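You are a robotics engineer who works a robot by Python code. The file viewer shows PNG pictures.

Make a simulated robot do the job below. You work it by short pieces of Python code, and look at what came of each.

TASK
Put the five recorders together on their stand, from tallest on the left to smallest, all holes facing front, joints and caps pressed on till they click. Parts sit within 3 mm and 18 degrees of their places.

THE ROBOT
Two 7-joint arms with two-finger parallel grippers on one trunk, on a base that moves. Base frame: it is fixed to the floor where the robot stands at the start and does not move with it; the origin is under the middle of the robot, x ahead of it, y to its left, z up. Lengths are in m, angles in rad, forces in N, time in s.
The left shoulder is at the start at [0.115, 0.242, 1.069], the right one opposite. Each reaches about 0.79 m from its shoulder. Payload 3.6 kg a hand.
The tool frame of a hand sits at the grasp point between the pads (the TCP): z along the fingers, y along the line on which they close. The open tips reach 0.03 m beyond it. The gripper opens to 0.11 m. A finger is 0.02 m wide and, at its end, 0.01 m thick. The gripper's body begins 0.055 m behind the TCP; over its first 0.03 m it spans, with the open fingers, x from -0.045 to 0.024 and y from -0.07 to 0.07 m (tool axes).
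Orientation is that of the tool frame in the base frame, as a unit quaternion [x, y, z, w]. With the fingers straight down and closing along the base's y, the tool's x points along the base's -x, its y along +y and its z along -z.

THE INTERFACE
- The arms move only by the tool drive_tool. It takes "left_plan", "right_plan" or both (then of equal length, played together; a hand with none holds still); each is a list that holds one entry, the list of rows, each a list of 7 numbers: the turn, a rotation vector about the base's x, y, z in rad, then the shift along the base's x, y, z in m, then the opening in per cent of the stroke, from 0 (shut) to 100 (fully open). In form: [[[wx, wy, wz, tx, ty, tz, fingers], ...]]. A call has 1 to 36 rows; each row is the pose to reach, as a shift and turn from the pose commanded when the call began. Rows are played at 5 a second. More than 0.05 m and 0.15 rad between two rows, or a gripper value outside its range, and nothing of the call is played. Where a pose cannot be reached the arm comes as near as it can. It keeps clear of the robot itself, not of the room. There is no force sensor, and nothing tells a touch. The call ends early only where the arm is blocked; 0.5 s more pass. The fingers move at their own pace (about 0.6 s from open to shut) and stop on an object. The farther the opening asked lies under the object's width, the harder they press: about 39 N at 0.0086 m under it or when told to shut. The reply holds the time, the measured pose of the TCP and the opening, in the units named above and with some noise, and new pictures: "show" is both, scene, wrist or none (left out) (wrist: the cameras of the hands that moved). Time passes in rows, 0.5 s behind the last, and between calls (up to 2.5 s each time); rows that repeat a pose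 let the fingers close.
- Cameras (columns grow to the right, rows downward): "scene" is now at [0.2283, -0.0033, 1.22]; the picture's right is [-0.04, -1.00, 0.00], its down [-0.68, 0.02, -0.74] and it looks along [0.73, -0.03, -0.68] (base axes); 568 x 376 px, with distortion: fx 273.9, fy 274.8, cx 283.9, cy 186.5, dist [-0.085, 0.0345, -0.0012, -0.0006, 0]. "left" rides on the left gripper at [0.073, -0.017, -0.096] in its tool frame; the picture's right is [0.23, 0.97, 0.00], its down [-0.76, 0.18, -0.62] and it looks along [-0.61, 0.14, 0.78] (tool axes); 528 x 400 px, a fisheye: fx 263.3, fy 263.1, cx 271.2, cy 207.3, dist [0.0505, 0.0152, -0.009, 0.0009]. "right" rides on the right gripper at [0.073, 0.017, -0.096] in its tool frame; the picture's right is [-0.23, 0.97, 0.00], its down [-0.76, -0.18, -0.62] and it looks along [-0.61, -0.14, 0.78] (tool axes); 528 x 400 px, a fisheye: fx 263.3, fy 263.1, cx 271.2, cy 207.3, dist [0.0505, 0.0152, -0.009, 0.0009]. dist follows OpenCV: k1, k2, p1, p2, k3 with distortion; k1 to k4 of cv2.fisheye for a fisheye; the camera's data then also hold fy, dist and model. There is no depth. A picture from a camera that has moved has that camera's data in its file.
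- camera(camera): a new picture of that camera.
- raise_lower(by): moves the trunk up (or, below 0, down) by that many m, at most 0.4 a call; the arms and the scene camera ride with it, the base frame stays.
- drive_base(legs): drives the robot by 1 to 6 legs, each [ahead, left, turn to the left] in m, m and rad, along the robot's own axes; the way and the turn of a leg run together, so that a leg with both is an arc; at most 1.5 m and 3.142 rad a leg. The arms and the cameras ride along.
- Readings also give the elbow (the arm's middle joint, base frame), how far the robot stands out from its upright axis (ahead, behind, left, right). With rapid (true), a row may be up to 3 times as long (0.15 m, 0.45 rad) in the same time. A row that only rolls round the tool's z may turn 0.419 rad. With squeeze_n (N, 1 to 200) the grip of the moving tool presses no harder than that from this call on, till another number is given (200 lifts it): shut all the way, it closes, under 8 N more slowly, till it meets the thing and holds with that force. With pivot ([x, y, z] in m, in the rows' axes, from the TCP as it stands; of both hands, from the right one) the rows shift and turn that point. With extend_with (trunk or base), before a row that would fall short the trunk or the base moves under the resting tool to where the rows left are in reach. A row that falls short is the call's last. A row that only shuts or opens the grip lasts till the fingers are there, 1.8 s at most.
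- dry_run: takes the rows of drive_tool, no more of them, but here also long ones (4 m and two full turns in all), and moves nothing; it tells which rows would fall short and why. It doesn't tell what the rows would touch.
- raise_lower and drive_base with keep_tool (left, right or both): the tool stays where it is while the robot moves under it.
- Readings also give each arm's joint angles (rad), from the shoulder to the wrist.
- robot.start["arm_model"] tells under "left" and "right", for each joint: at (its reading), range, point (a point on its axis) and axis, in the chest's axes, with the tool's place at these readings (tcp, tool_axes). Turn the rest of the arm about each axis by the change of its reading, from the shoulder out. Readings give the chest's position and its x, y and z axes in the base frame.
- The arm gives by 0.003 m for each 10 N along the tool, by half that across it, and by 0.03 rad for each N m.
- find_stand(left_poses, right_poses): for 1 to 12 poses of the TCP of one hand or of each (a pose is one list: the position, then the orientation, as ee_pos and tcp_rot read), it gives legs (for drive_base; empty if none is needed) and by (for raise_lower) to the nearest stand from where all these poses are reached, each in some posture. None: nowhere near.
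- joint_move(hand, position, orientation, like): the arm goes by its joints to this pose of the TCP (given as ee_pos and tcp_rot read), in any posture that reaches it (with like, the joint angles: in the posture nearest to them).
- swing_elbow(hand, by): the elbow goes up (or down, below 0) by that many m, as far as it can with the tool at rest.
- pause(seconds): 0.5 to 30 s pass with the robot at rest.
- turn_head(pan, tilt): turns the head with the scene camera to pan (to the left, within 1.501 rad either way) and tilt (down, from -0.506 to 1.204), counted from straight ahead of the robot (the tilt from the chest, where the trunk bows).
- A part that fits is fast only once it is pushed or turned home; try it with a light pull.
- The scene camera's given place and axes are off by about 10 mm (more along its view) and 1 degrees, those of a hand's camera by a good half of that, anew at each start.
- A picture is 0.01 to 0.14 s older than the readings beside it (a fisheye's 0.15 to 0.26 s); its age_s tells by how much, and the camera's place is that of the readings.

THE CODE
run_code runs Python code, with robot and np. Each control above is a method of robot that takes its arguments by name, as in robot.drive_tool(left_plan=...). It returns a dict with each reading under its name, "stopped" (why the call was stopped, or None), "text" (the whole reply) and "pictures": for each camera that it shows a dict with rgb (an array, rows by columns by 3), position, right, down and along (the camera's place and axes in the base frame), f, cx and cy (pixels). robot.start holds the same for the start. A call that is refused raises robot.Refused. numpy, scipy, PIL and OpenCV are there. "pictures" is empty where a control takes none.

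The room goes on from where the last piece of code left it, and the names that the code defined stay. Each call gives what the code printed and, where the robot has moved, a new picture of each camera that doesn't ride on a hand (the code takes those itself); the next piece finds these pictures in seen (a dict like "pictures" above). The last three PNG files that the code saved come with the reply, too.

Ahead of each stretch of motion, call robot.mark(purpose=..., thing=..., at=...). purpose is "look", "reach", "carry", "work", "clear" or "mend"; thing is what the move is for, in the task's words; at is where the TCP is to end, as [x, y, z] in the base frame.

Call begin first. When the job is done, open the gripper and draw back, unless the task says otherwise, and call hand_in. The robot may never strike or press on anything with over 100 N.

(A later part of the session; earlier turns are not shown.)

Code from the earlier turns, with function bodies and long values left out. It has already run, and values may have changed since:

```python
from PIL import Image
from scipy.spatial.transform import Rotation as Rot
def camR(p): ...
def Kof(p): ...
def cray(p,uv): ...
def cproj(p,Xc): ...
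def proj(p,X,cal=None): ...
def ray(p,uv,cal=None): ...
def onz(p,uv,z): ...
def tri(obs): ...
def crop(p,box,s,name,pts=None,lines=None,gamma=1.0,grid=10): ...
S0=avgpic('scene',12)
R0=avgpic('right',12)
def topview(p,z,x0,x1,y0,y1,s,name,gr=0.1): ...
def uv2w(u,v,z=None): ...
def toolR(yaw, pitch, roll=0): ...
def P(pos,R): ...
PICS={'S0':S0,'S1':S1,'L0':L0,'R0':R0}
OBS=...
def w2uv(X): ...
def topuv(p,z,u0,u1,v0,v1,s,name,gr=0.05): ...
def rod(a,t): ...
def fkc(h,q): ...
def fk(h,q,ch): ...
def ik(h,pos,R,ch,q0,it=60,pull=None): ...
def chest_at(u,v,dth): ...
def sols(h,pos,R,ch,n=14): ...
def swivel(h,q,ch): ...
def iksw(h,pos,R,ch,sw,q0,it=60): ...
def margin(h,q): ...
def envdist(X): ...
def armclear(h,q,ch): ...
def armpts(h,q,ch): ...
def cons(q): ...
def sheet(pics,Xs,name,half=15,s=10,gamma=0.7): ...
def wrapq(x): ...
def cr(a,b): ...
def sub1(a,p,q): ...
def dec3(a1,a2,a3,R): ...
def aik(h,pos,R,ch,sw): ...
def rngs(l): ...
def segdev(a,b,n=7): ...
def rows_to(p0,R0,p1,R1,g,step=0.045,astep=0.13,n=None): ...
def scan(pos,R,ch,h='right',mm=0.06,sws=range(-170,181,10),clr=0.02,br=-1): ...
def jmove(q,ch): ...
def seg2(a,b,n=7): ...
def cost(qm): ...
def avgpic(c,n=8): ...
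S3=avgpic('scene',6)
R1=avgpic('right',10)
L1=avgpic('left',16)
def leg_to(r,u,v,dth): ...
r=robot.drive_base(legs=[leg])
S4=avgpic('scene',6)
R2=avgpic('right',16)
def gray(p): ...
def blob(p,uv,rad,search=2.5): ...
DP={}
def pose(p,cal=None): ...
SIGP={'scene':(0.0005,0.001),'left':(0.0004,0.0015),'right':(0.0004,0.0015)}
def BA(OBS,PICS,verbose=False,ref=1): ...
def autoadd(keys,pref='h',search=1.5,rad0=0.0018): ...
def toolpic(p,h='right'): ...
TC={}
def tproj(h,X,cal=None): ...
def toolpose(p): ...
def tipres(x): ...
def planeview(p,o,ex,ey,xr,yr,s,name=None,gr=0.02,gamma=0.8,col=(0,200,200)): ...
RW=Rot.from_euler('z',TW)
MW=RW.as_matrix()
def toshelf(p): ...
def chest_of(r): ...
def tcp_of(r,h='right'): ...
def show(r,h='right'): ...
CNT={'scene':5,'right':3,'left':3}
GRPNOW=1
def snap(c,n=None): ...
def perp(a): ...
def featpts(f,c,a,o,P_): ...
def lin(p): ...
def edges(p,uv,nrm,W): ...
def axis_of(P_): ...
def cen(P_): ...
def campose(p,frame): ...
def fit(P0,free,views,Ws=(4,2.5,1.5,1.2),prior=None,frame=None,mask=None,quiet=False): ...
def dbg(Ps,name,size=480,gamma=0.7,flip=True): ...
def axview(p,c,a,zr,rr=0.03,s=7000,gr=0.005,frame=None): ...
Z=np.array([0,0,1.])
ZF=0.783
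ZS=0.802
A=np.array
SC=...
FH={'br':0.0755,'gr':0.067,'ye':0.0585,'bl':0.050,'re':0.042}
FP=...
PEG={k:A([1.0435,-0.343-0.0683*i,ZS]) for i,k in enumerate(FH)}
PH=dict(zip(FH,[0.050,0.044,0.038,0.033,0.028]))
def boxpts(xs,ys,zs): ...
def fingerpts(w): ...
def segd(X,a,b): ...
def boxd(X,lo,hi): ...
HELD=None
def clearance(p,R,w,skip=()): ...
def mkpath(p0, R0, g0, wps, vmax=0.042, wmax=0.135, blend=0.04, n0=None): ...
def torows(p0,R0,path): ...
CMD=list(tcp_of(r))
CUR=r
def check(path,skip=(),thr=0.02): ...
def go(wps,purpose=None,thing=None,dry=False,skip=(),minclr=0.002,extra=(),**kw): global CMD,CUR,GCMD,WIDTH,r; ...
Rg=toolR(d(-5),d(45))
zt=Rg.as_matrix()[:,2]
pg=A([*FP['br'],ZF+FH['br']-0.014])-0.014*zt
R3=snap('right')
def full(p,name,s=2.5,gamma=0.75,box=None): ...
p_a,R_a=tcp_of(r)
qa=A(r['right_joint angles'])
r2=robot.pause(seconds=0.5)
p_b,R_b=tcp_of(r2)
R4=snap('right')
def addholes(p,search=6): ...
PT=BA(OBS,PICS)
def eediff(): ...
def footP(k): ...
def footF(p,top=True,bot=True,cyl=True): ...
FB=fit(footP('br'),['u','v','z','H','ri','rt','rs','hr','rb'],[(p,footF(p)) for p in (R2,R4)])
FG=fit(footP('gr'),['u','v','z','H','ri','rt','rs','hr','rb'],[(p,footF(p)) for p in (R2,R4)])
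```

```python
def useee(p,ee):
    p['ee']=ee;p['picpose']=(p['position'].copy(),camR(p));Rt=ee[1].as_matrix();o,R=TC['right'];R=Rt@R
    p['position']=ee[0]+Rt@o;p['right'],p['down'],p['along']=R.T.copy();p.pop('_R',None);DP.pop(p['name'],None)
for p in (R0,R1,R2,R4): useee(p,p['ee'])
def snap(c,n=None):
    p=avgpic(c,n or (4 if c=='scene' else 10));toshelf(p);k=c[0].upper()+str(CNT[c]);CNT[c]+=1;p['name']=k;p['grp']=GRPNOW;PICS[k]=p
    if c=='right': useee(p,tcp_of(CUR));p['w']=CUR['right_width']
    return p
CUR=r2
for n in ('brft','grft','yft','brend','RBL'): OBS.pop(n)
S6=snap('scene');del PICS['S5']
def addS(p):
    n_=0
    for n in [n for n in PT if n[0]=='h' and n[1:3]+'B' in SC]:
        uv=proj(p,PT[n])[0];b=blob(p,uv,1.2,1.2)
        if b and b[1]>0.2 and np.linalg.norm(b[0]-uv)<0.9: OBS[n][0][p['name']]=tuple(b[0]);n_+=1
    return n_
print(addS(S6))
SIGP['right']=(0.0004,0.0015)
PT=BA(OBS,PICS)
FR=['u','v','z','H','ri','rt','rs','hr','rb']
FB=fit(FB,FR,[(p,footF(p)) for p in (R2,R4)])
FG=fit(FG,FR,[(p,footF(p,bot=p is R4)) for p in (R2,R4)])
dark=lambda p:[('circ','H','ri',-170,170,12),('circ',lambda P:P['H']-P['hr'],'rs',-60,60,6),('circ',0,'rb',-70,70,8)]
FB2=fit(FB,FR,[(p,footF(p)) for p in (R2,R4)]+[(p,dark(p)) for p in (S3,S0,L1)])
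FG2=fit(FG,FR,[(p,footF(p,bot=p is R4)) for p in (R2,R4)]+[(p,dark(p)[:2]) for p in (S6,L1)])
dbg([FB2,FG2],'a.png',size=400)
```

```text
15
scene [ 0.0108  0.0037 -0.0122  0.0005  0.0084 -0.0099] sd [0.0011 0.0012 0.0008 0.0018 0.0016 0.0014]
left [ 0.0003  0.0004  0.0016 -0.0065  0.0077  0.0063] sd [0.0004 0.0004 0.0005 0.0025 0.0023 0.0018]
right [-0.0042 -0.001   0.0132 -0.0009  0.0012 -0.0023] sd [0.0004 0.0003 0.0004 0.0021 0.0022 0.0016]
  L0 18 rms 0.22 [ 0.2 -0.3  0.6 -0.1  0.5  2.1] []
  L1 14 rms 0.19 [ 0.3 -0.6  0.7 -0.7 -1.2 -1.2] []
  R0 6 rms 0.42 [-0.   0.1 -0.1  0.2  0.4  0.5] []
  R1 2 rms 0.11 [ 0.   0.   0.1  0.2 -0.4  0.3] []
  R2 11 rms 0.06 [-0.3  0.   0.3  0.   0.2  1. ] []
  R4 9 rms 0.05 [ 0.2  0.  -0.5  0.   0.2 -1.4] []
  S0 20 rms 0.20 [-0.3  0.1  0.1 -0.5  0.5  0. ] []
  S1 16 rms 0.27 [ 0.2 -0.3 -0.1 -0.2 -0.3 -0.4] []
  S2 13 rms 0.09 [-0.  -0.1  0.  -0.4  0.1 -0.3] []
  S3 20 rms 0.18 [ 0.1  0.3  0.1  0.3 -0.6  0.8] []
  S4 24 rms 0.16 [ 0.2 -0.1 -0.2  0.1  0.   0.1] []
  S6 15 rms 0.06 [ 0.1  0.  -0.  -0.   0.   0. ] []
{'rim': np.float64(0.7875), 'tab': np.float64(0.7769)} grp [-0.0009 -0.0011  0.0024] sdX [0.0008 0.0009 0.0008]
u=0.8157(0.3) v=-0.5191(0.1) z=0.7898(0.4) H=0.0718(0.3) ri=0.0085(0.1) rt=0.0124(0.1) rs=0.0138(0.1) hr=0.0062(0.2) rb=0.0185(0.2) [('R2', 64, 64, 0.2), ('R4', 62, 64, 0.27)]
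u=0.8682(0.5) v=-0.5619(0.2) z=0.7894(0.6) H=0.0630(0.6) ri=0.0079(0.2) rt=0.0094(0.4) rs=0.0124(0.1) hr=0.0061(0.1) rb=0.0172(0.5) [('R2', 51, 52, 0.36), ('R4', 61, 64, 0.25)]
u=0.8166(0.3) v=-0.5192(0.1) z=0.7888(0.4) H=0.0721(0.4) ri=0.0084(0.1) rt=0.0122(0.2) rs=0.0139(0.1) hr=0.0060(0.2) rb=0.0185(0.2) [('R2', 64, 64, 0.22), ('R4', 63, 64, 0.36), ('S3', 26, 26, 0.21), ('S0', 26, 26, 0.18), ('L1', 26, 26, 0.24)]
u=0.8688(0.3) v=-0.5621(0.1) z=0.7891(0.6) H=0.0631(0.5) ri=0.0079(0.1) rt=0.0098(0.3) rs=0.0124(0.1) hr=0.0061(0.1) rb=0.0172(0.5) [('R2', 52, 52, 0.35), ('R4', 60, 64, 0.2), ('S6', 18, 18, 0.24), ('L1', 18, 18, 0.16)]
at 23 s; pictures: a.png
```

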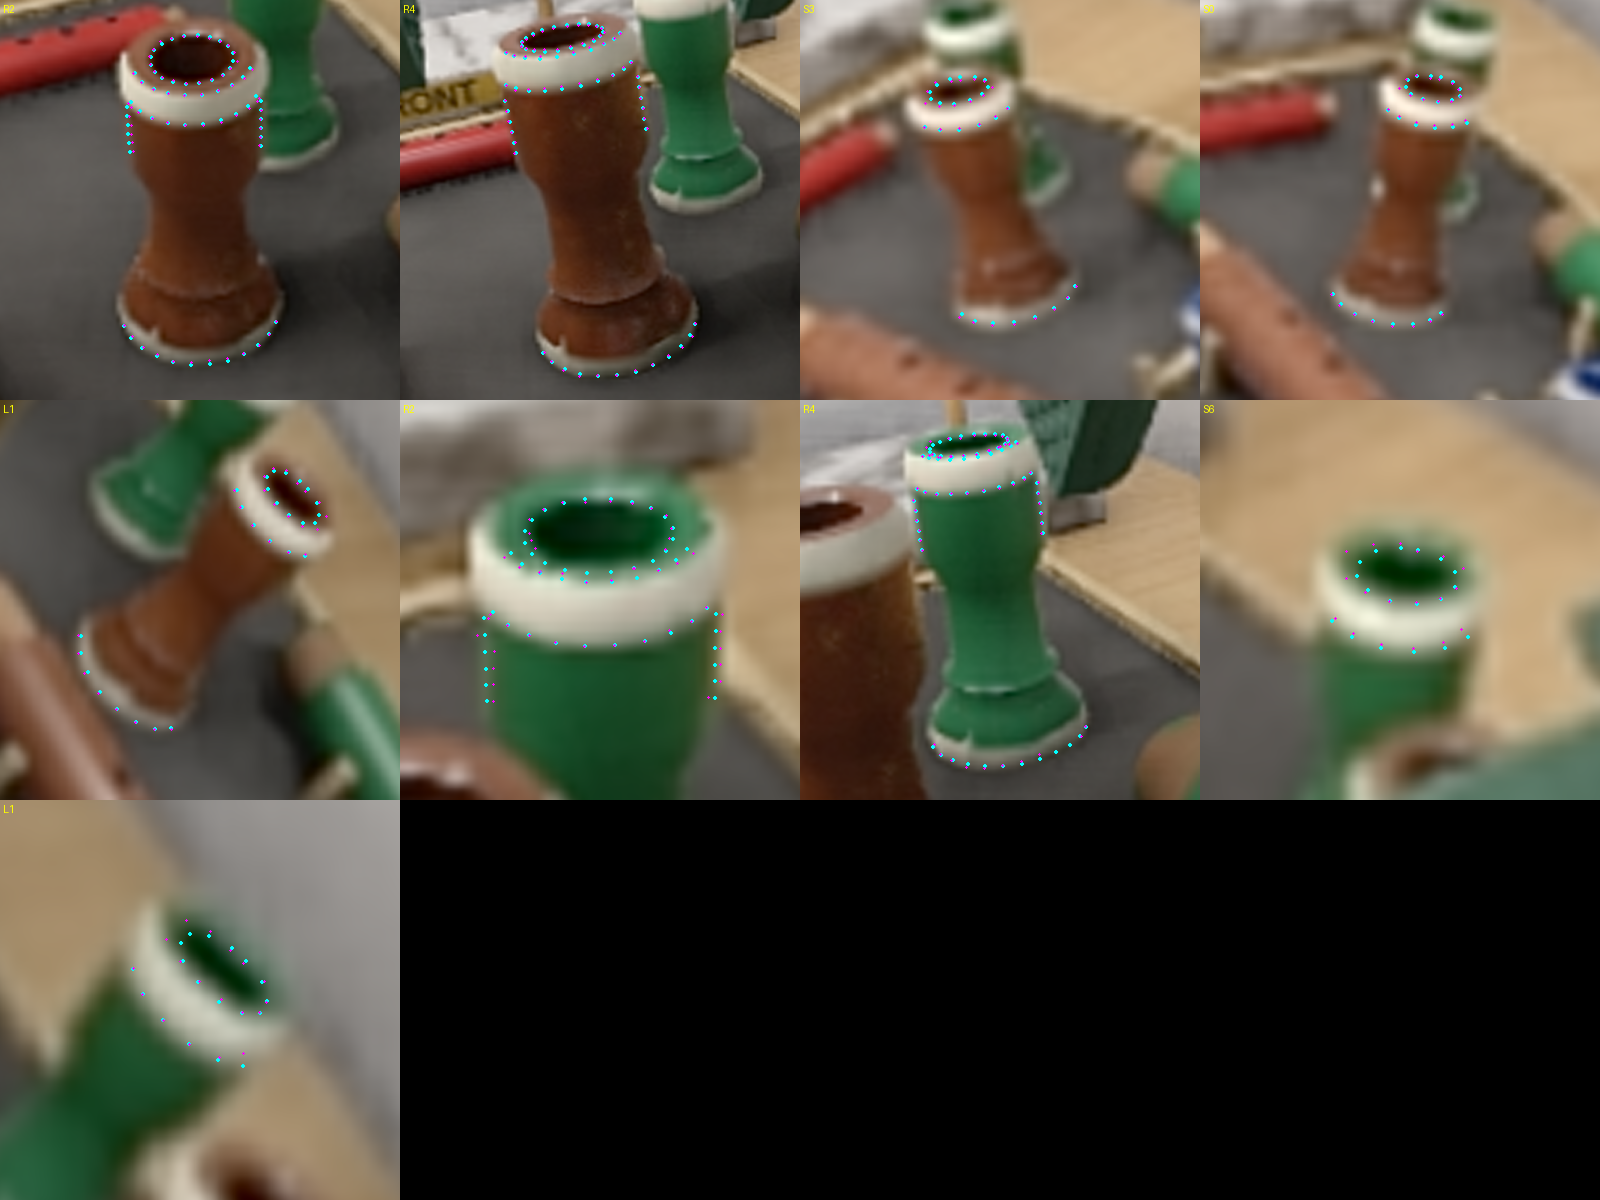

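```python
_mk=mkpath
def mkpath(*a,settle=1,**k):
    P_=_mk(*a,**k);return P_+[P_[-1]]*settle
FP['br']=A([FB2['u'],FB2['v']]);FP['gr']=A([FG2['u'],FG2['v']]);ZF=0.785
for k in ('br','gr'): SC[k+'F']=(A([*FP[k],ZF]),A([*FP[k],SC[k+'F'][1][2]+0.002]),SC[k+'F'][2])
pg=A([*FP['br'],0.861-0.014])-0.014*zt
go([(pg,Rg,0.046,0.025)],'reach','foot of the brown (tallest) recorder')
R5=snap('right');print(addholes(R5));full(R5,'b.png',2)
F1=fit(FB2,['u','v','z'],[(R5,footF(R5))])
FB3=fit(FB2,FR,[(p,footF(p)) for p in (R2,R4,R5)]+[(p,dark(p)) for p in (S3,S0,L1)])
dbg([F1],'a.png',size=700)
```

```text
5 rows; clear {'brF': (0.0062, 'fing', 4)}
err mm [-0.3  0.6  0.3] mrad [-4.4  0.2  6.8]
t 24.7 stopped None tcp [ 0.8063 -0.5178  0.8572] w 0.0458 q [-0.03  0.85  0.52  2.09  1.22 -1.47  0.69] sw 52 elb [ 0.403 -0.534  0.888] chest [ 0.369 -0.048  1.087] {'table': 0.073}
[('hbr0', [1.0, 0.4]), ('hgr0', [1.9, -0.2]), ('hgr1', [1.9, -0.3]), ('hbl0', [0.7, -0.0]), ('hbl1', [0.8, 0.1]), ('hbl2', [0.5, 0.0]), ('hbl3', [0.5, 0.2]), ('hbl4', [0.4, 0.3])]
u=0.8151(0.3) v=-0.5184(0.1) z=0.7897(0.1) [('R5', 60, 64, 0.38)]
u=0.8156(0.2) v=-0.5190(0.1) z=0.7893(0.3) H=0.0725(0.3) ri=0.0087(0.1) rt=0.0126(0.1) rs=0.0138(0.1) hr=0.0062(0.1) rb=0.0183(0.2) [('R2', 64, 64, 0.21), ('R4', 60, 64, 0.33), ('R5', 53, 64, 0.3), ('S3', 26, 26, 0.23), ('S0', 26, 26, 0.21), ('L1', 26, 26, 0.34)]
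at 25 s; pictures: scene, b.png, a.png
```

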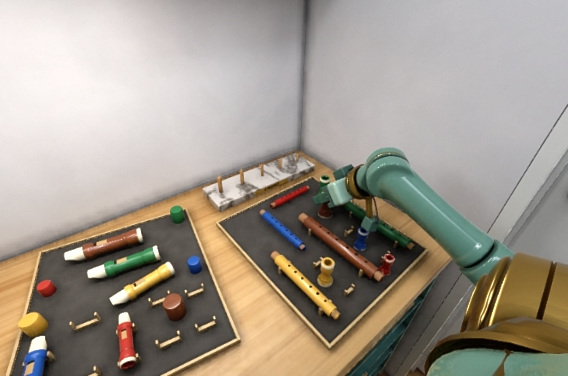

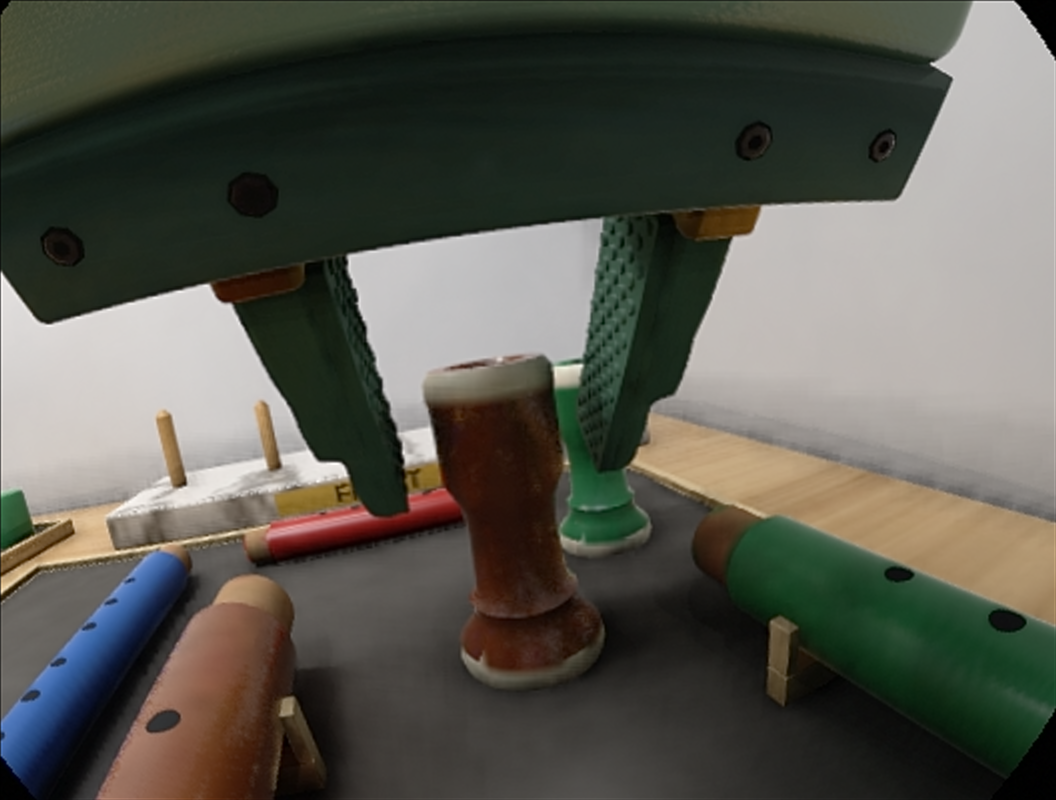

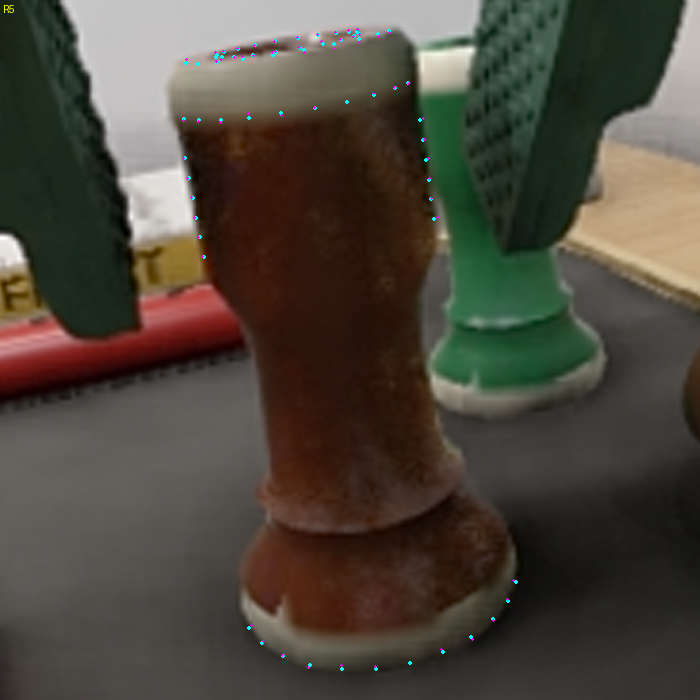

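```python
PT=BA(OBS,PICS)
FB3=fit(FB3,FR,[(p,footF(p)) for p in (R2,R4)]+[(R5,footF(R5)[2:])]+[(p,dark(p)) for p in (S3,S0,L1)])
def pegF(full=True): return [('cyl',0.006,'r',lambda P:P['H']-0.008,'r',10),('circ',0,'r',-50,50,4)]
PG={}
for k in FH:
    P0=dict(u=PEG[k][0],v=PEG[k][1],z=ZS,H=PH[k],r=0.004*FH[k]/0.0755)
    vs=[R2,S4,S6,S3]+([R4] if k in('br','bl','re') else [])+([R5] if k in('br','gr') else [])
    PG[k]=fit(P0,['u','v','z','r'],[(p,pegF()) for p in vs],Ws=(2.5,2,1.5,1.2))
dbg([PG['br'],PG['gr']],'a.png',size=400)
Image.fromarray(np.hstack([axview(R5,cen(PG[k]),Z,(-0.01,0.06),rr=0.015,s=12000) for k in('br','gr')]+[axview(R4,cen(PG[k]),Z,(-0.01,0.06),rr=0.015,s=12000) for k in('br','re')])).save('b.png')
```

```text
scene [ 0.0107  0.0037 -0.0122  0.0005  0.0084 -0.0102] sd [0.0011 0.0012 0.0008 0.0018 0.0016 0.0013]
left [ 0.0003  0.0004  0.0016 -0.0063  0.0077  0.0057] sd [0.0004 0.0004 0.0005 0.0025 0.0023 0.0018]
right [-0.0043 -0.001   0.0131 -0.0009  0.0013 -0.0025] sd [0.0004 0.0003 0.0004 0.0019 0.0021 0.0016]
  L0 18 rms 0.22 [ 0.2 -0.2  0.4 -0.1  0.4  1.5] []
  L1 14 rms 0.18 [ 0.1 -0.6  0.6 -0.5 -0.5 -0.9] []
  R0 6 rms 0.44 [-0.1  0.1 -0.  -0.   0.4  0.4] []
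  R1 2 rms 0.13 [ 0.   0.1  0.1  0.1 -0.3  0.2] []
  R2 11 rms 0.07 [-0.3  0.1  0.3 -0.1  0.2  1.3] []
  R4 9 rms 0.05 [ 0.3  0.1 -0.5  0.2 -0.  -0.9] []
  R5 8 rms 0.03 [-0.2 -0.3 -0.   0.1 -0.  -0.6] []
  S0 20 rms 0.20 [-0.3  0.   0.  -0.5  0.5  0. ] []
  S1 16 rms 0.27 [ 0.2 -0.3 -0.1 -0.3 -0.2 -0.3] []
  S2 13 rms 0.09 [-0.1 -0.1  0.  -0.4  0.1 -0.2] []
  S3 20 rms 0.18 [ 0.1  0.3  0.2  0.2 -0.6  0.9] []
  S4 24 rms 0.16 [ 0.2 -0.  -0.2  0.2 -0.   0. ] []
  S6 15 rms 0.07 [ 0.1  0.1 -0.   0.  -0.   0. ] []
{'rim': np.float64(0.7875), 'tab': np.float64(0.7765)} grp [-0.0005 -0.0009  0.0016] sdX [0.0007 0.0008 0.0007]
u=0.8163(0.2) v=-0.5191(0.1) z=0.7887(0.3) H=0.0724(0.3) ri=0.0084(0.1) rt=0.0122(0.2) rs=0.0142(0.1) hr=0.0056(0.1) rb=0.0185(0.2) [('R2', 63, 64, 0.32), ('R4', 63, 64, 0.46), ('R5', 32, 34, 0.25), ('S3', 26, 26, 0.18), ('S0', 26, 26, 0.16), ('L1', 26, 26, 0.3)]
u=1.0410(0.2) v=-0.3432(0.1) z=0.8019(0.2) r=0.0052(0.1) [('R2', 24, 24, 0.13), ('S4', 24, 24, 0.1), ('S6', 24, 24, 0.09), ('S3', 24, 24, 0.11), ('R4', 24, 24, 0.09), ('R5', 24, 24, 0.09)]
u=1.0414(0.3) v=-0.4110(0.1) z=0.8013(0.2) r=0.0047(0.1) [('R2', 24, 24, 0.14), ('S4', 23, 24, 0.2), ('S6', 23, 24, 0.22), ('S3', 24, 24, 0.17), ('R5', 24, 24, 0.15)]
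u=1.0411(0.4) v=-0.4788(0.2) z=0.8031(0.4) r=0.0043(0.1) [('R2', 24, 24, 0.14), ('S4', 24, 24, 0.14), ('S6', 24, 24, 0.11), ('S3', 24, 24, 0.16)]
u=1.0423(0.5) v=-0.5467(0.2) z=0.8030(0.4) r=0.0042(0.1) [('R2', 24, 24, 0.23), ('S4', 21, 24, 0.21), ('S6', 23, 24, 0.19), ('S3', 24, 24, 0.32), ('R4', 24, 24, 0.23)]
u=1.0408(0.7) v=-0.6140(0.3) z=0.8030(0.4) r=0.0034(0.1) [('R2', 24, 24, 0.19), ('S4', 23, 24, 0.32), ('S6', 23, 24, 0.27), ('S3', 24, 24, 0.17), ('R4', 23, 24, 0.29)]
at 25 s; pictures: a.png, b.png
```

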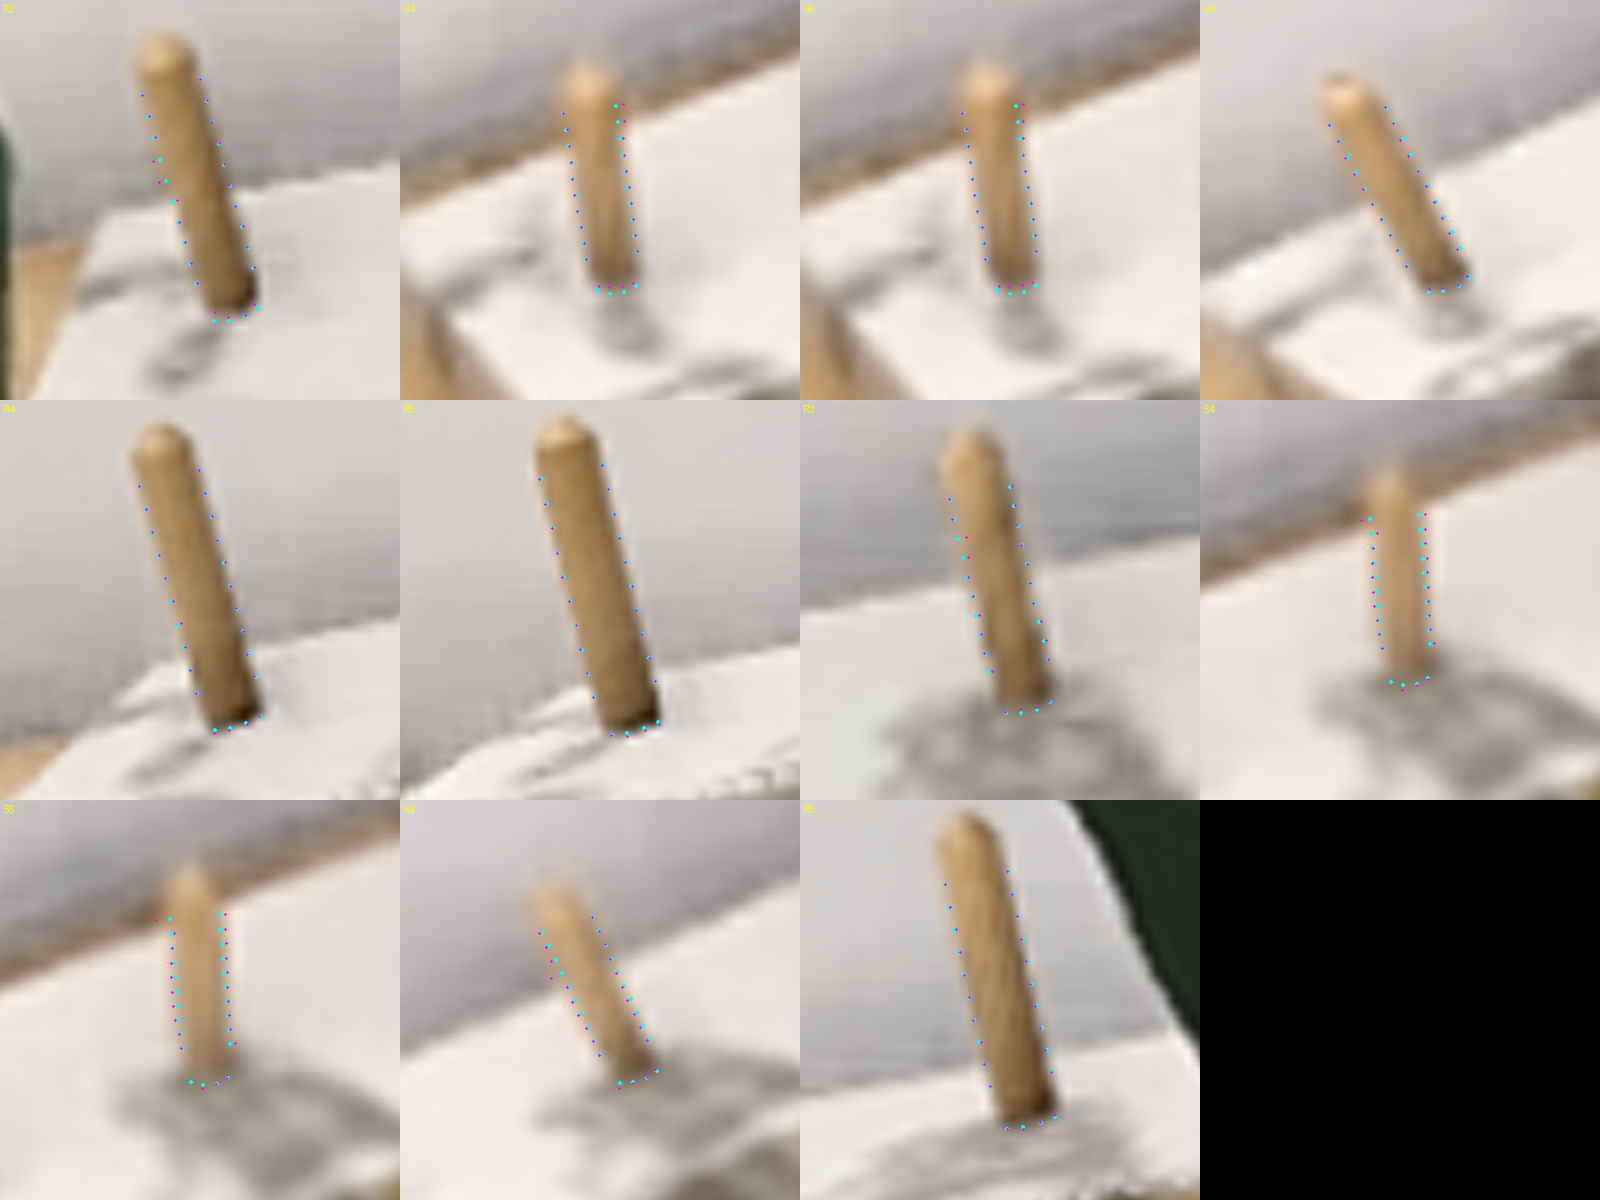

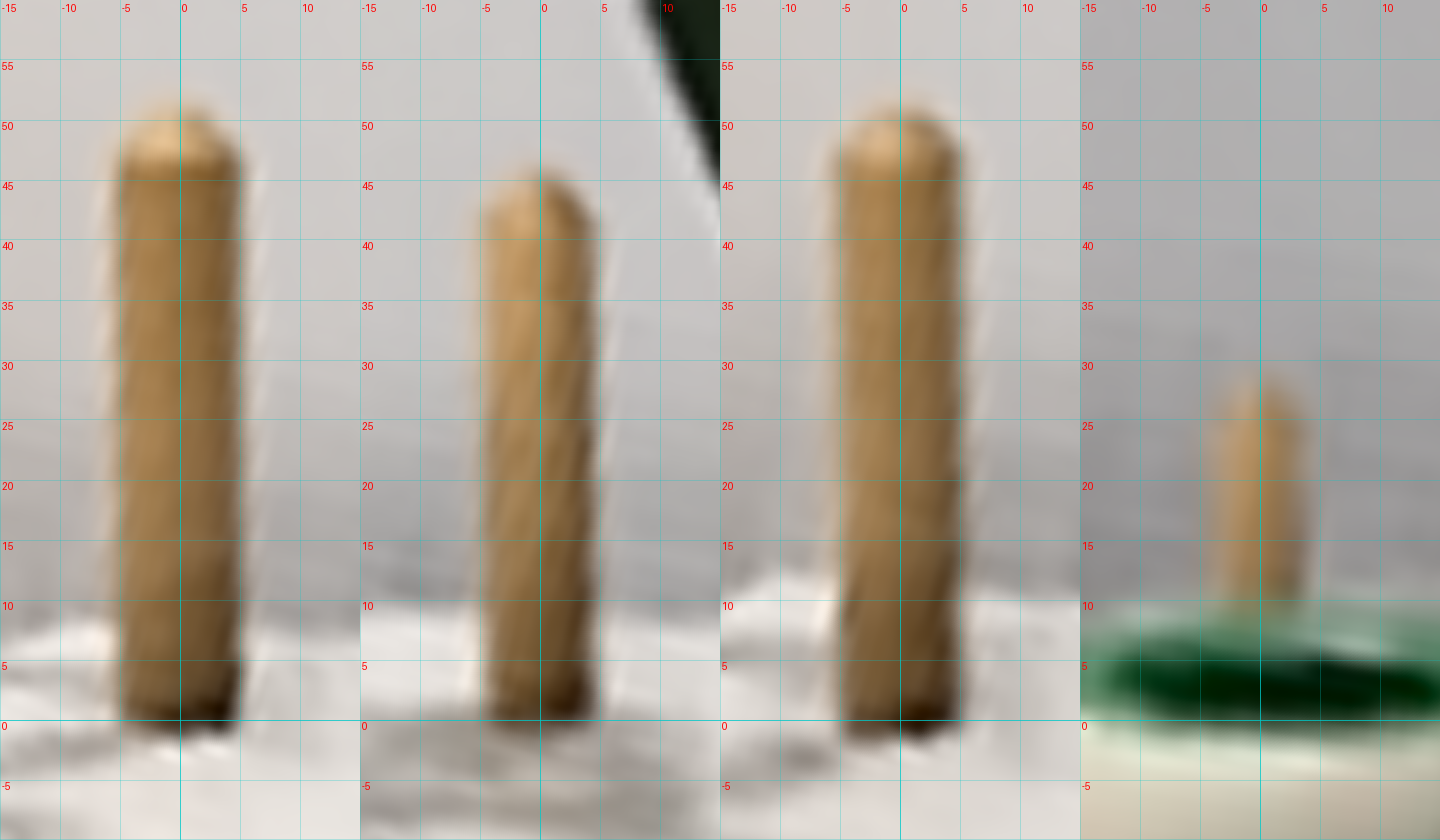

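```python
for i,k in enumerate(FH):
    PEG[k]=A([1.0412,-0.3432-0.06777*i,0.802]);PH[k]=[0.051,0.0455,0.039,0.0335,0.028][i];SC[k+'P']=(PEG[k],PEG[k]+[0,0,PH[k]-0.004],PG[k]['r'])
def intool(P_,tp,tR):
    Q={k:v for k,v in P_.items() if k not in('_dbg','tu','tv','az','el')};c=tR.inv().apply(cen(P_)-tp);a=tR.inv().apply(axis_of(P_))
    Q.update(u=c[0],v=c[1],z=c[2]);return Q,a
def heldpts(c,a,prof):
    e1,e2=perp(a);return A([c+a*z+rr*(np.cos(t)*e1+np.sin(t)*e2) for z,rr in prof for t in np.arange(0,6.28,0.63)])
def toolframe(Rref):
    # frame that rides with the tool, with the axes that the shelf frame had when the tool stood at Rref
    M=Rref.as_matrix()
    def f(p):
        o,R=campose(p,'tool');return M@o,M@R
    return f
def grip(w,n=3): return [(CMD[0],CMD[1],w)]*n
tp5,tR5=toolpose(R5);tR5=Rot.from_matrix(tR5)
IH=dict(FB3);IH.pop('_dbg');IH.update(zip('uvz',cen(FB3)-tp5));IH.update(tu=0.,tv=0.)
sideF=lambda:[('circ',lambda P:P['H']-P['hr'],'rs',-55,55,10),('cyl',lambda P:P['H']-0.023*P['s'],'rs',lambda P:P['H']-0.011*P['s'],'rs',6),('cyl',lambda P:0.024*P['s'],'rw',lambda P:0.036*P['s'],'rw2',8),('circ',0,'rb',-80,80,20)]
IH.update(rw=0.011,rw2=0.0105)
IH=fit(IH,['rw','rw2','rb','rs','hr'],[(R5,sideF())],frame=toolframe(tR5));print(cen(IH))
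dbg(IH,'a.png',600)
go([],'reach','foot of the brown (tallest) recorder',extra=grip(0.020,1),skip=('brF',))
```

```text
rw=0.0108(0.1) rw2=0.0103(0.2) rb=0.0186(0.1) rs=0.0143(0.1) hr=0.0054(0.1) [('R5', 56, 58, 0.26)]
[ 0.0102 -0.001  -0.0685]
1 rows; clear {}
err mm [-0.7  0.3  0.8] mrad [-5.9 -2.2  4.3]
t 25.4 stopped None tcp [ 0.8059 -0.5181  0.8577] w 0.0296 q [-0.03  0.85  0.52  2.09  1.22 -1.47  0.69] sw 52 elb [ 0.401 -0.532  0.888] chest [ 0.369 -0.048  1.087] {'table': 0.073}
at 25 s; pictures: scene, a.png
```

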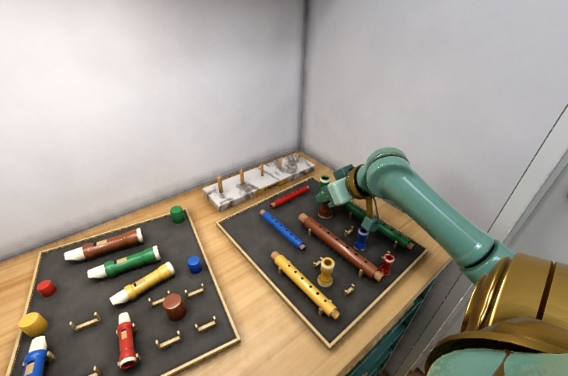

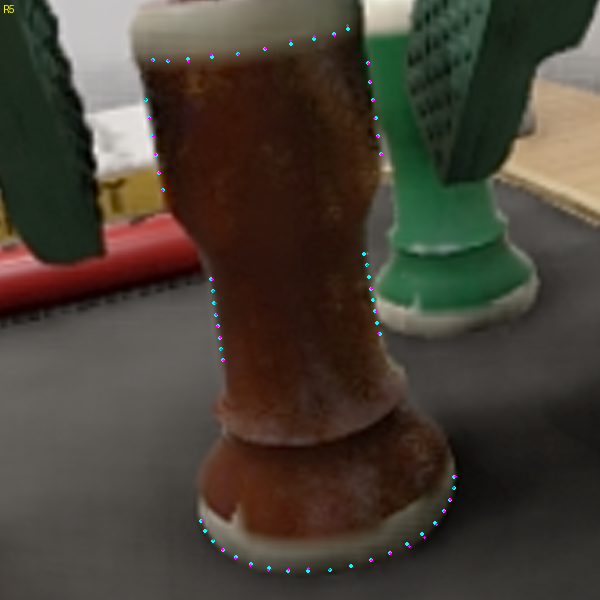

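```python
def sethold(IH,Rref,prof):
    global HELD
    HELD=heldpts(Rref.inv().apply(cen(IH)),Rref.inv().apply(axis_of(IH)),prof)
footprof=lambda s:[(z*s,rr*s) for z,rr in[(-0.003,0.017),(0.003,0.019),(0.012,0.016),(0.03,0.011),(0.05,0.0143),(0.072,0.015)]]
sethold(IH,tR5,footprof(1));SC.pop('brF')
hov=PEG['br']+[0,0,PH['br']+0.013]-cen(IH)
go([(CMD[0]+[0,0,0.05],Rg,None),(hov+[-0.06,-0.05,0.012],Rg,None),(hov,Rg,None)],'carry','foot of the brown (tallest) recorder',minclr=-0.004)
R6=snap('right');S7=snap('scene');full(R6,'b.png',2)
I2=fit(IH,['u','v','z','tu','tv'],[(R6,sideF())],frame=toolframe(tR5));print(cen(IH))
P2=fit(PG['br'],['u','v','z'],[(R6,pegF())])
dbg([I2,P2],'a.png',700)
```

```text
12 rows; clear {'tray': (0.0126, 'held', 0), 'brP': (0.012, 'held', 9)}
err mm [-2.1  0.6  1.4] mrad [-1.1 -5.   2.1]
t 27.9 stopped None tcp [ 1.0289 -0.3417  0.9359] w 0.0296 q [ 1.19  0.59 -0.48  1.47  1.   -1.68  1.  ] sw 42 elb [ 0.653 -0.428  0.944] chest [ 0.371 -0.048  1.085] {'table': 0.08}
u=0.0089(0.2) v=-0.0012(0.1) z=-0.0684(0.2) tu=-0.0107(8.8) tv=0.0139(3.5) [('R6', 52, 58, 0.28)]
[ 0.0102 -0.001  -0.0685]
u=1.0430(1.0) v=-0.3411(0.2) z=0.8019(20.0) [('R6', 20, 24, 0.03)]
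at 28 s; pictures: scene, b.png, a.png
```

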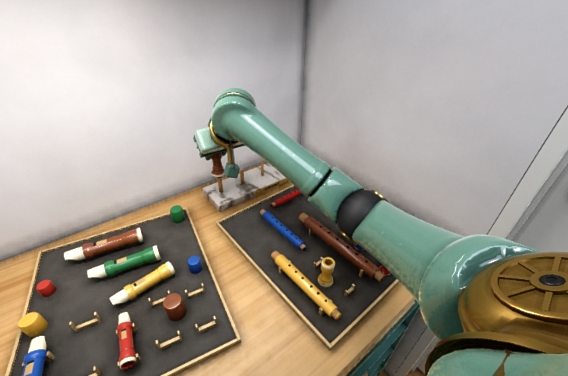

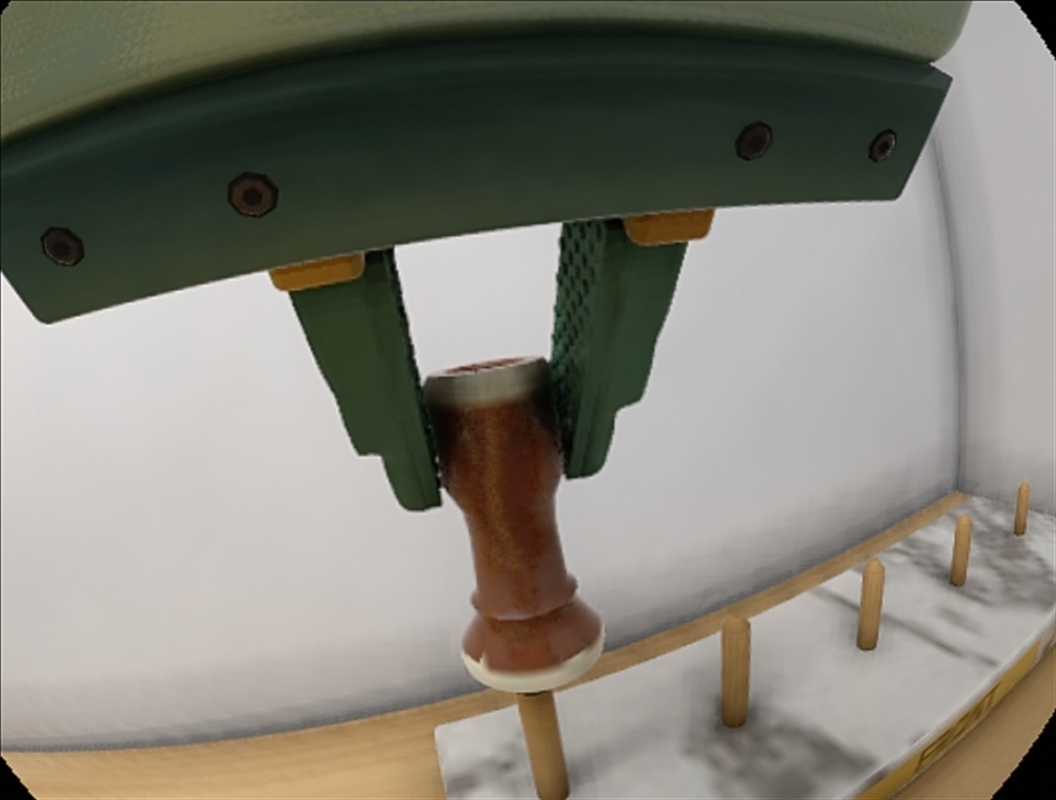

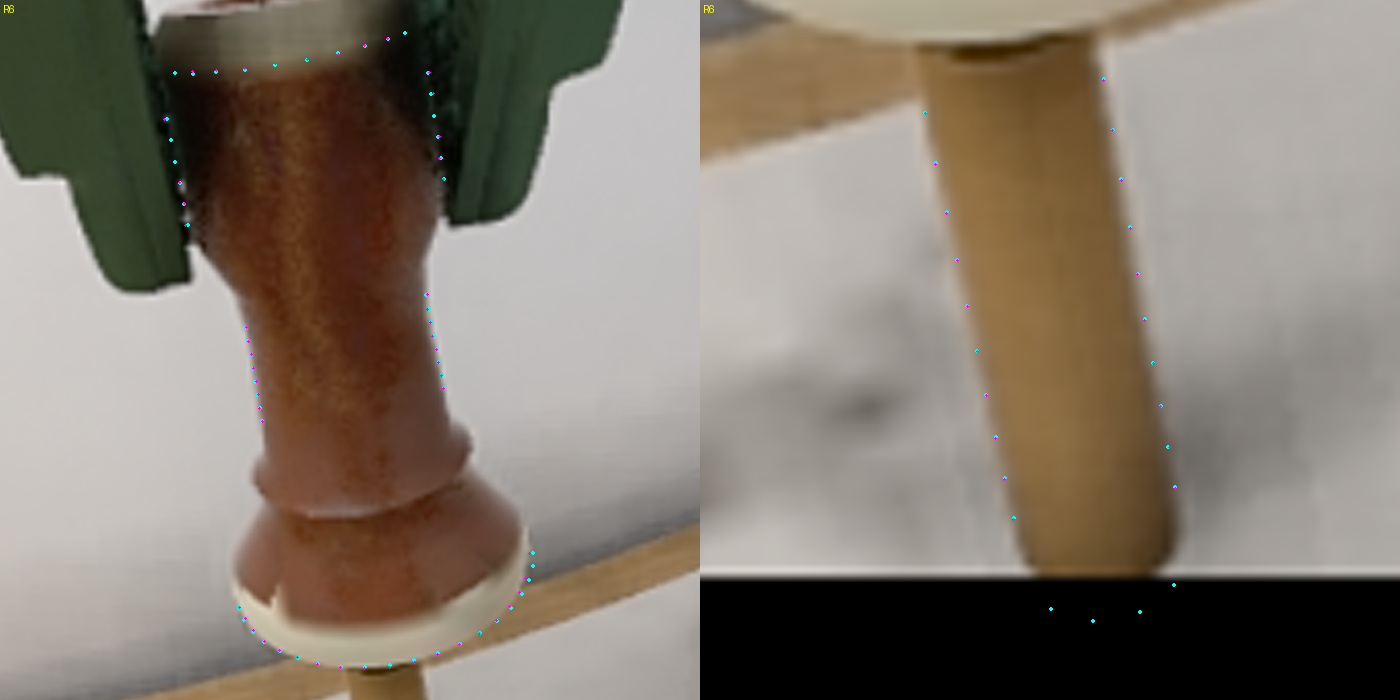

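```python
_fp=featpts
def featpts(f,c,a,o,P_):
    if f[0]=='off': return _fp(f[2],c+f[1](P_),a,o,P_)
    return _fp(f,c,a,o,P_)
KS=list(FH)
def standF(ks,base=True,zr=None):
    F=[]
    for k in ks:
        i=KS.index(k);off=(lambda i:lambda P:(i-2)*P['sp']*A([np.sin(P['yaw']),-np.cos(P['yaw']),0]))(i);rr='r'+k
        z0,z1=(zr or {}).get(k,(0.004,PH[k]-0.007))
        F.append(('off',off,('cyl',z0,rr,z1,rr,8)))
        if base is True or (base and k in base): F.append(('off',off,('circ',0,rr,-50,50,5)))
    return F
def pegpos(P_,k): return cen(P_)+(KS.index(k)-2)*P_['sp']*A([np.sin(P_['yaw']),-np.cos(P_['yaw']),0])
STD=dict(u=1.0412,v=-0.4787,z=0.802,sp=0.0678,yaw=0.0,**{'r'+k:PG[k]['r'] for k in KS})
STD=fit(STD,['u','v','z','sp','yaw']+['r'+k for k in KS],[(R2,standF(KS)),(S4,standF(KS,False)),(S3,standF(KS,False)),(R4,standF(['br','bl','re'],['br'])),(R5,standF(['br','gr']))],Ws=(2,1.5,1.2))
print('pic-ee',R6['picpose'][0]-R6['position'],Rot.from_matrix(R6['picpose'][1]@camR(R6).T).as_rotvec())
v6=[(R6,standF(KS,KS[1:],{'br':(0.004,0.034)}))]
S6a=fit(STD,['u','v','z'],v6,Ws=(5,3,1.5,1.2));print(pegpos(S6a,'br'))
S6b=fit(S6a,['u','v','z','yaw','tu','tv']if 0 else ['u','v','z','yaw'],v6);print(pegpos(S6b,'br'))
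S6c=fit(dict(S6b,tu=0.,tv=0.),['u','v','z','yaw','tu','tv']+['r'+k for k in KS],v6);print(pegpos(S6c,'br'))
dbg(S6b,'a.png',1200)
crop(S7,(195,140,255,200),16,'b.png',gamma=0.8)
```

```text
u=1.0421(0.2) v=-0.4789(0.1) z=0.8017(0.1) sp=0.0679(0.0) yaw=0.0075(1.7) rbr=0.0052(0.1) rgr=0.0047(0.1) rye=0.0043(0.1) rbl=0.0041(0.1) rre=0.0033(0.1) [('R2', 104, 105, 0.16), ('S4', 78, 80, 0.24), ('S3', 80, 80, 0.13), ('R4', 51, 53, 0.13), ('R5', 42, 42, 0.11)]
pic-ee [0.0003 0.0007 0.0002] [0.001  0.0012 0.0007]
u=1.0455(0.1) v=-0.4771(0.1) z=0.8030(0.1) [('R6', 100, 100, 0.13)]
[ 1.0445 -0.3414  0.803 ]
u=1.0454(0.1) v=-0.4770(0.1) z=0.8031(0.1) yaw=0.0094(0.8) [('R6', 100, 100, 0.11)]
[ 1.0441 -0.3413  0.8031]
u=1.0454(0.2) v=-0.4770(0.1) z=0.8030(0.1) yaw=0.0091(0.8) tu=-0.0016(7.7) tv=-0.0007(5.9) rbr=0.0052(0.1) rgr=0.0048(0.1) rye=0.0043(0.1) rbl=0.0039(0.1) rre=0.0033(0.1) [('R6', 100, 100, 0.09)]
[ 1.0442 -0.3413  0.803 ]
at 28 s; pictures: a.png, b.png
```

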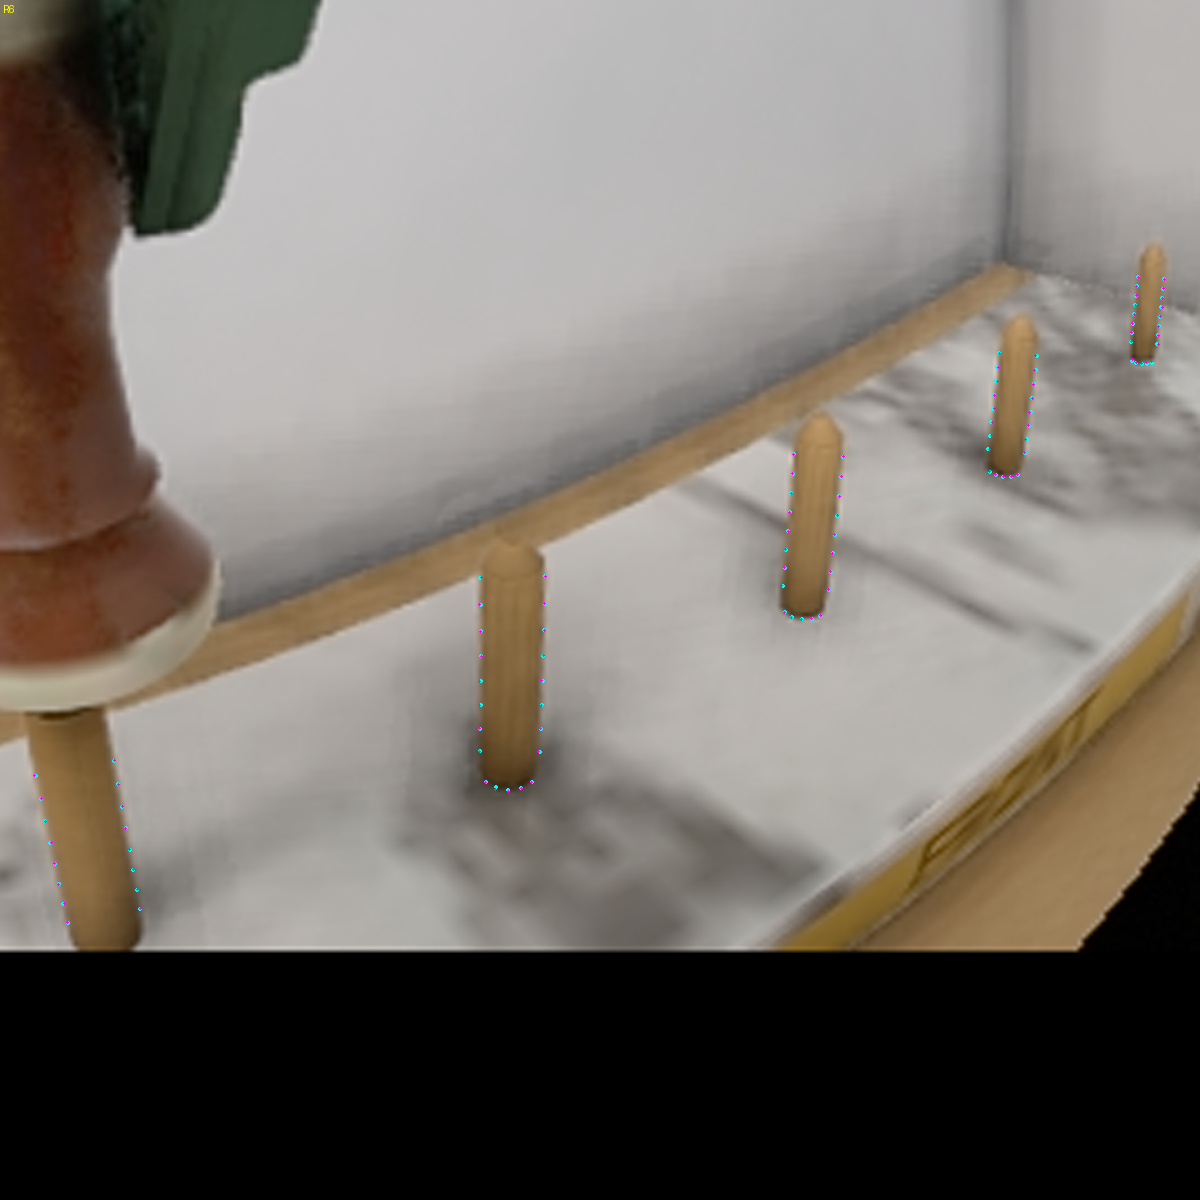

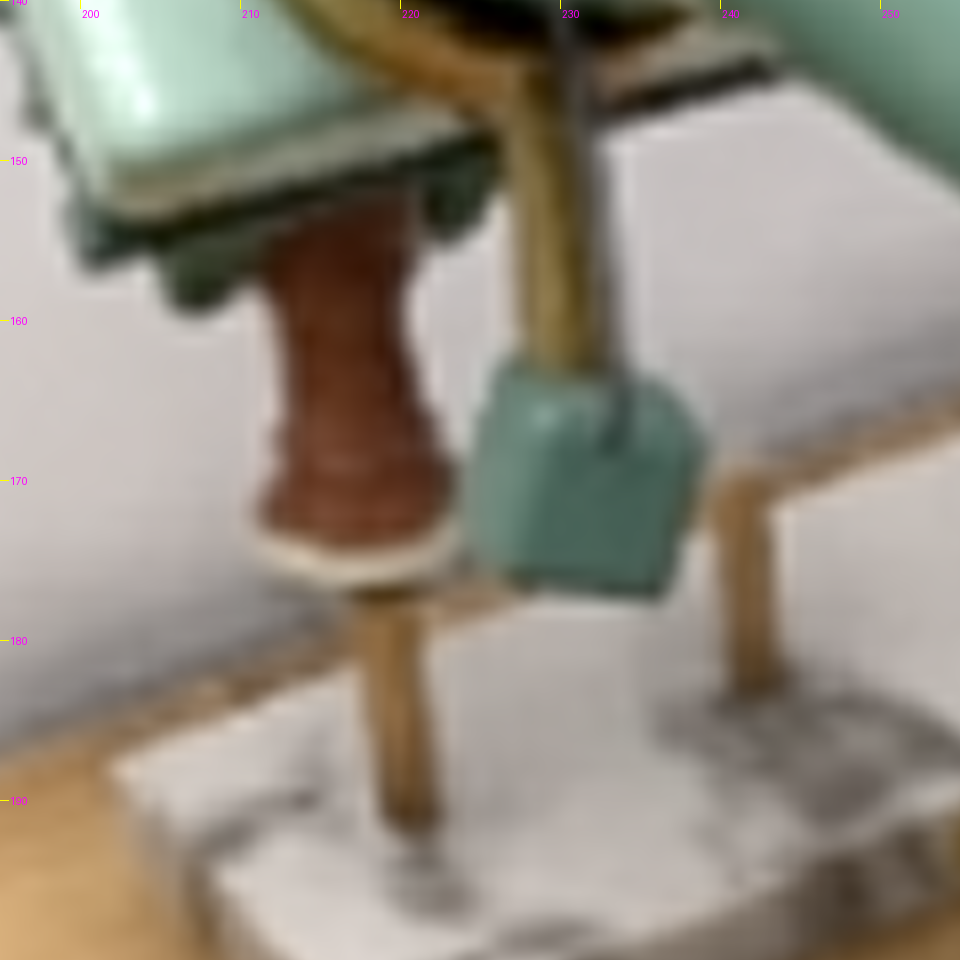

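```python
def rest(t=0.5):
    global CUR,r
    p0,R0_=tcp_of(CUR);r=CUR=robot.pause(seconds=t);p,R=tcp_of(r);print('t',r['time_s'],'moved',np.round((p-p0)*1000,1),np.round((R*R0_.inv()).as_rotvec()*1000,1))
rest()
R7=snap('right');S8=snap('scene');print(R6['age_s'],R7['age_s'],'pic-ee',R7['picpose'][0]-R7['position'])
v7=[(R7,standF(KS,KS[1:],{'br':(0.004,0.034)}))]
S7b=fit(S6b,['u','v','z','yaw'],v7,Ws=(6,4,3,1.5,1.2));print(pegpos(S7b,'br'))
I3=fit(IH,['u','v','z','tu','tv'],[(R7,sideF())],frame=toolframe(tR5),prior={'tu':(0,0.01),'tv':(0,0.01)})
def inworld(I,Rref,tp=None,tR=None):
    if tp is None: tp,tR=tcp_of(CUR)
    Q={k:v for k,v in I.items() if k!='_dbg'};D=tR*Rref.inv();c=tp+D.apply(cen(I));a=D.apply(axis_of(I))
    Q.pop('az',None);Q.pop('el',None);Q.update(u=c[0],v=c[1],z=c[2],tu=a[0]/a[2],tv=a[1]/a[2]);return Q
W3=inworld(I3,tR5);print(cen(W3),W3['tu'],W3['tv'])
sf=[('cyl',lambda P:0.024*P['s'],'rw',lambda P:0.036*P['s'],'rw2',8),('circ',0,'rb',-80,40,12)]
Ws_=fit(W3,['v','z'],[(S8,sf)],Ws=(1.6,1.6,1.5,1.2))
Ps_=fit(dict(PG['br']),['v'],[(S8,[('cyl',0.004,'r',0.036,'r',10)])],Ws=(1.6,1.5,1.2))
dbg([Ws_,Ps_],'a.png',700)
```

```text
t 28.4 moved [-0.   0.2 -0.2] [ 1.8 -0.3  0.8]
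0.201 0.212 pic-ee [0.0003 0.0008 0.0001]
u=1.0436(0.1) v=-0.4793(0.1) z=0.8034(0.1) yaw=0.0065(0.8) [('R7', 100, 100, 0.13)]
[ 1.0427 -0.3436  0.8034]
u=0.0089(0.2) v=-0.0012(0.1) z=-0.0685(0.2) tu=-0.0070(7.5) tv=0.0124(3.4) [('R7', 54, 58, 0.23)]
[ 1.0381 -0.3423  0.8673] -0.012394666612962844 0.007401722041985868
v=-0.3423(0.2) z=0.8648(0.3) [('S8', 28, 28, 0.08)]
v=-0.3436(0.2) [('S8', 20, 20, 0.1)]
at 28 s; pictures: scene, a.png
```

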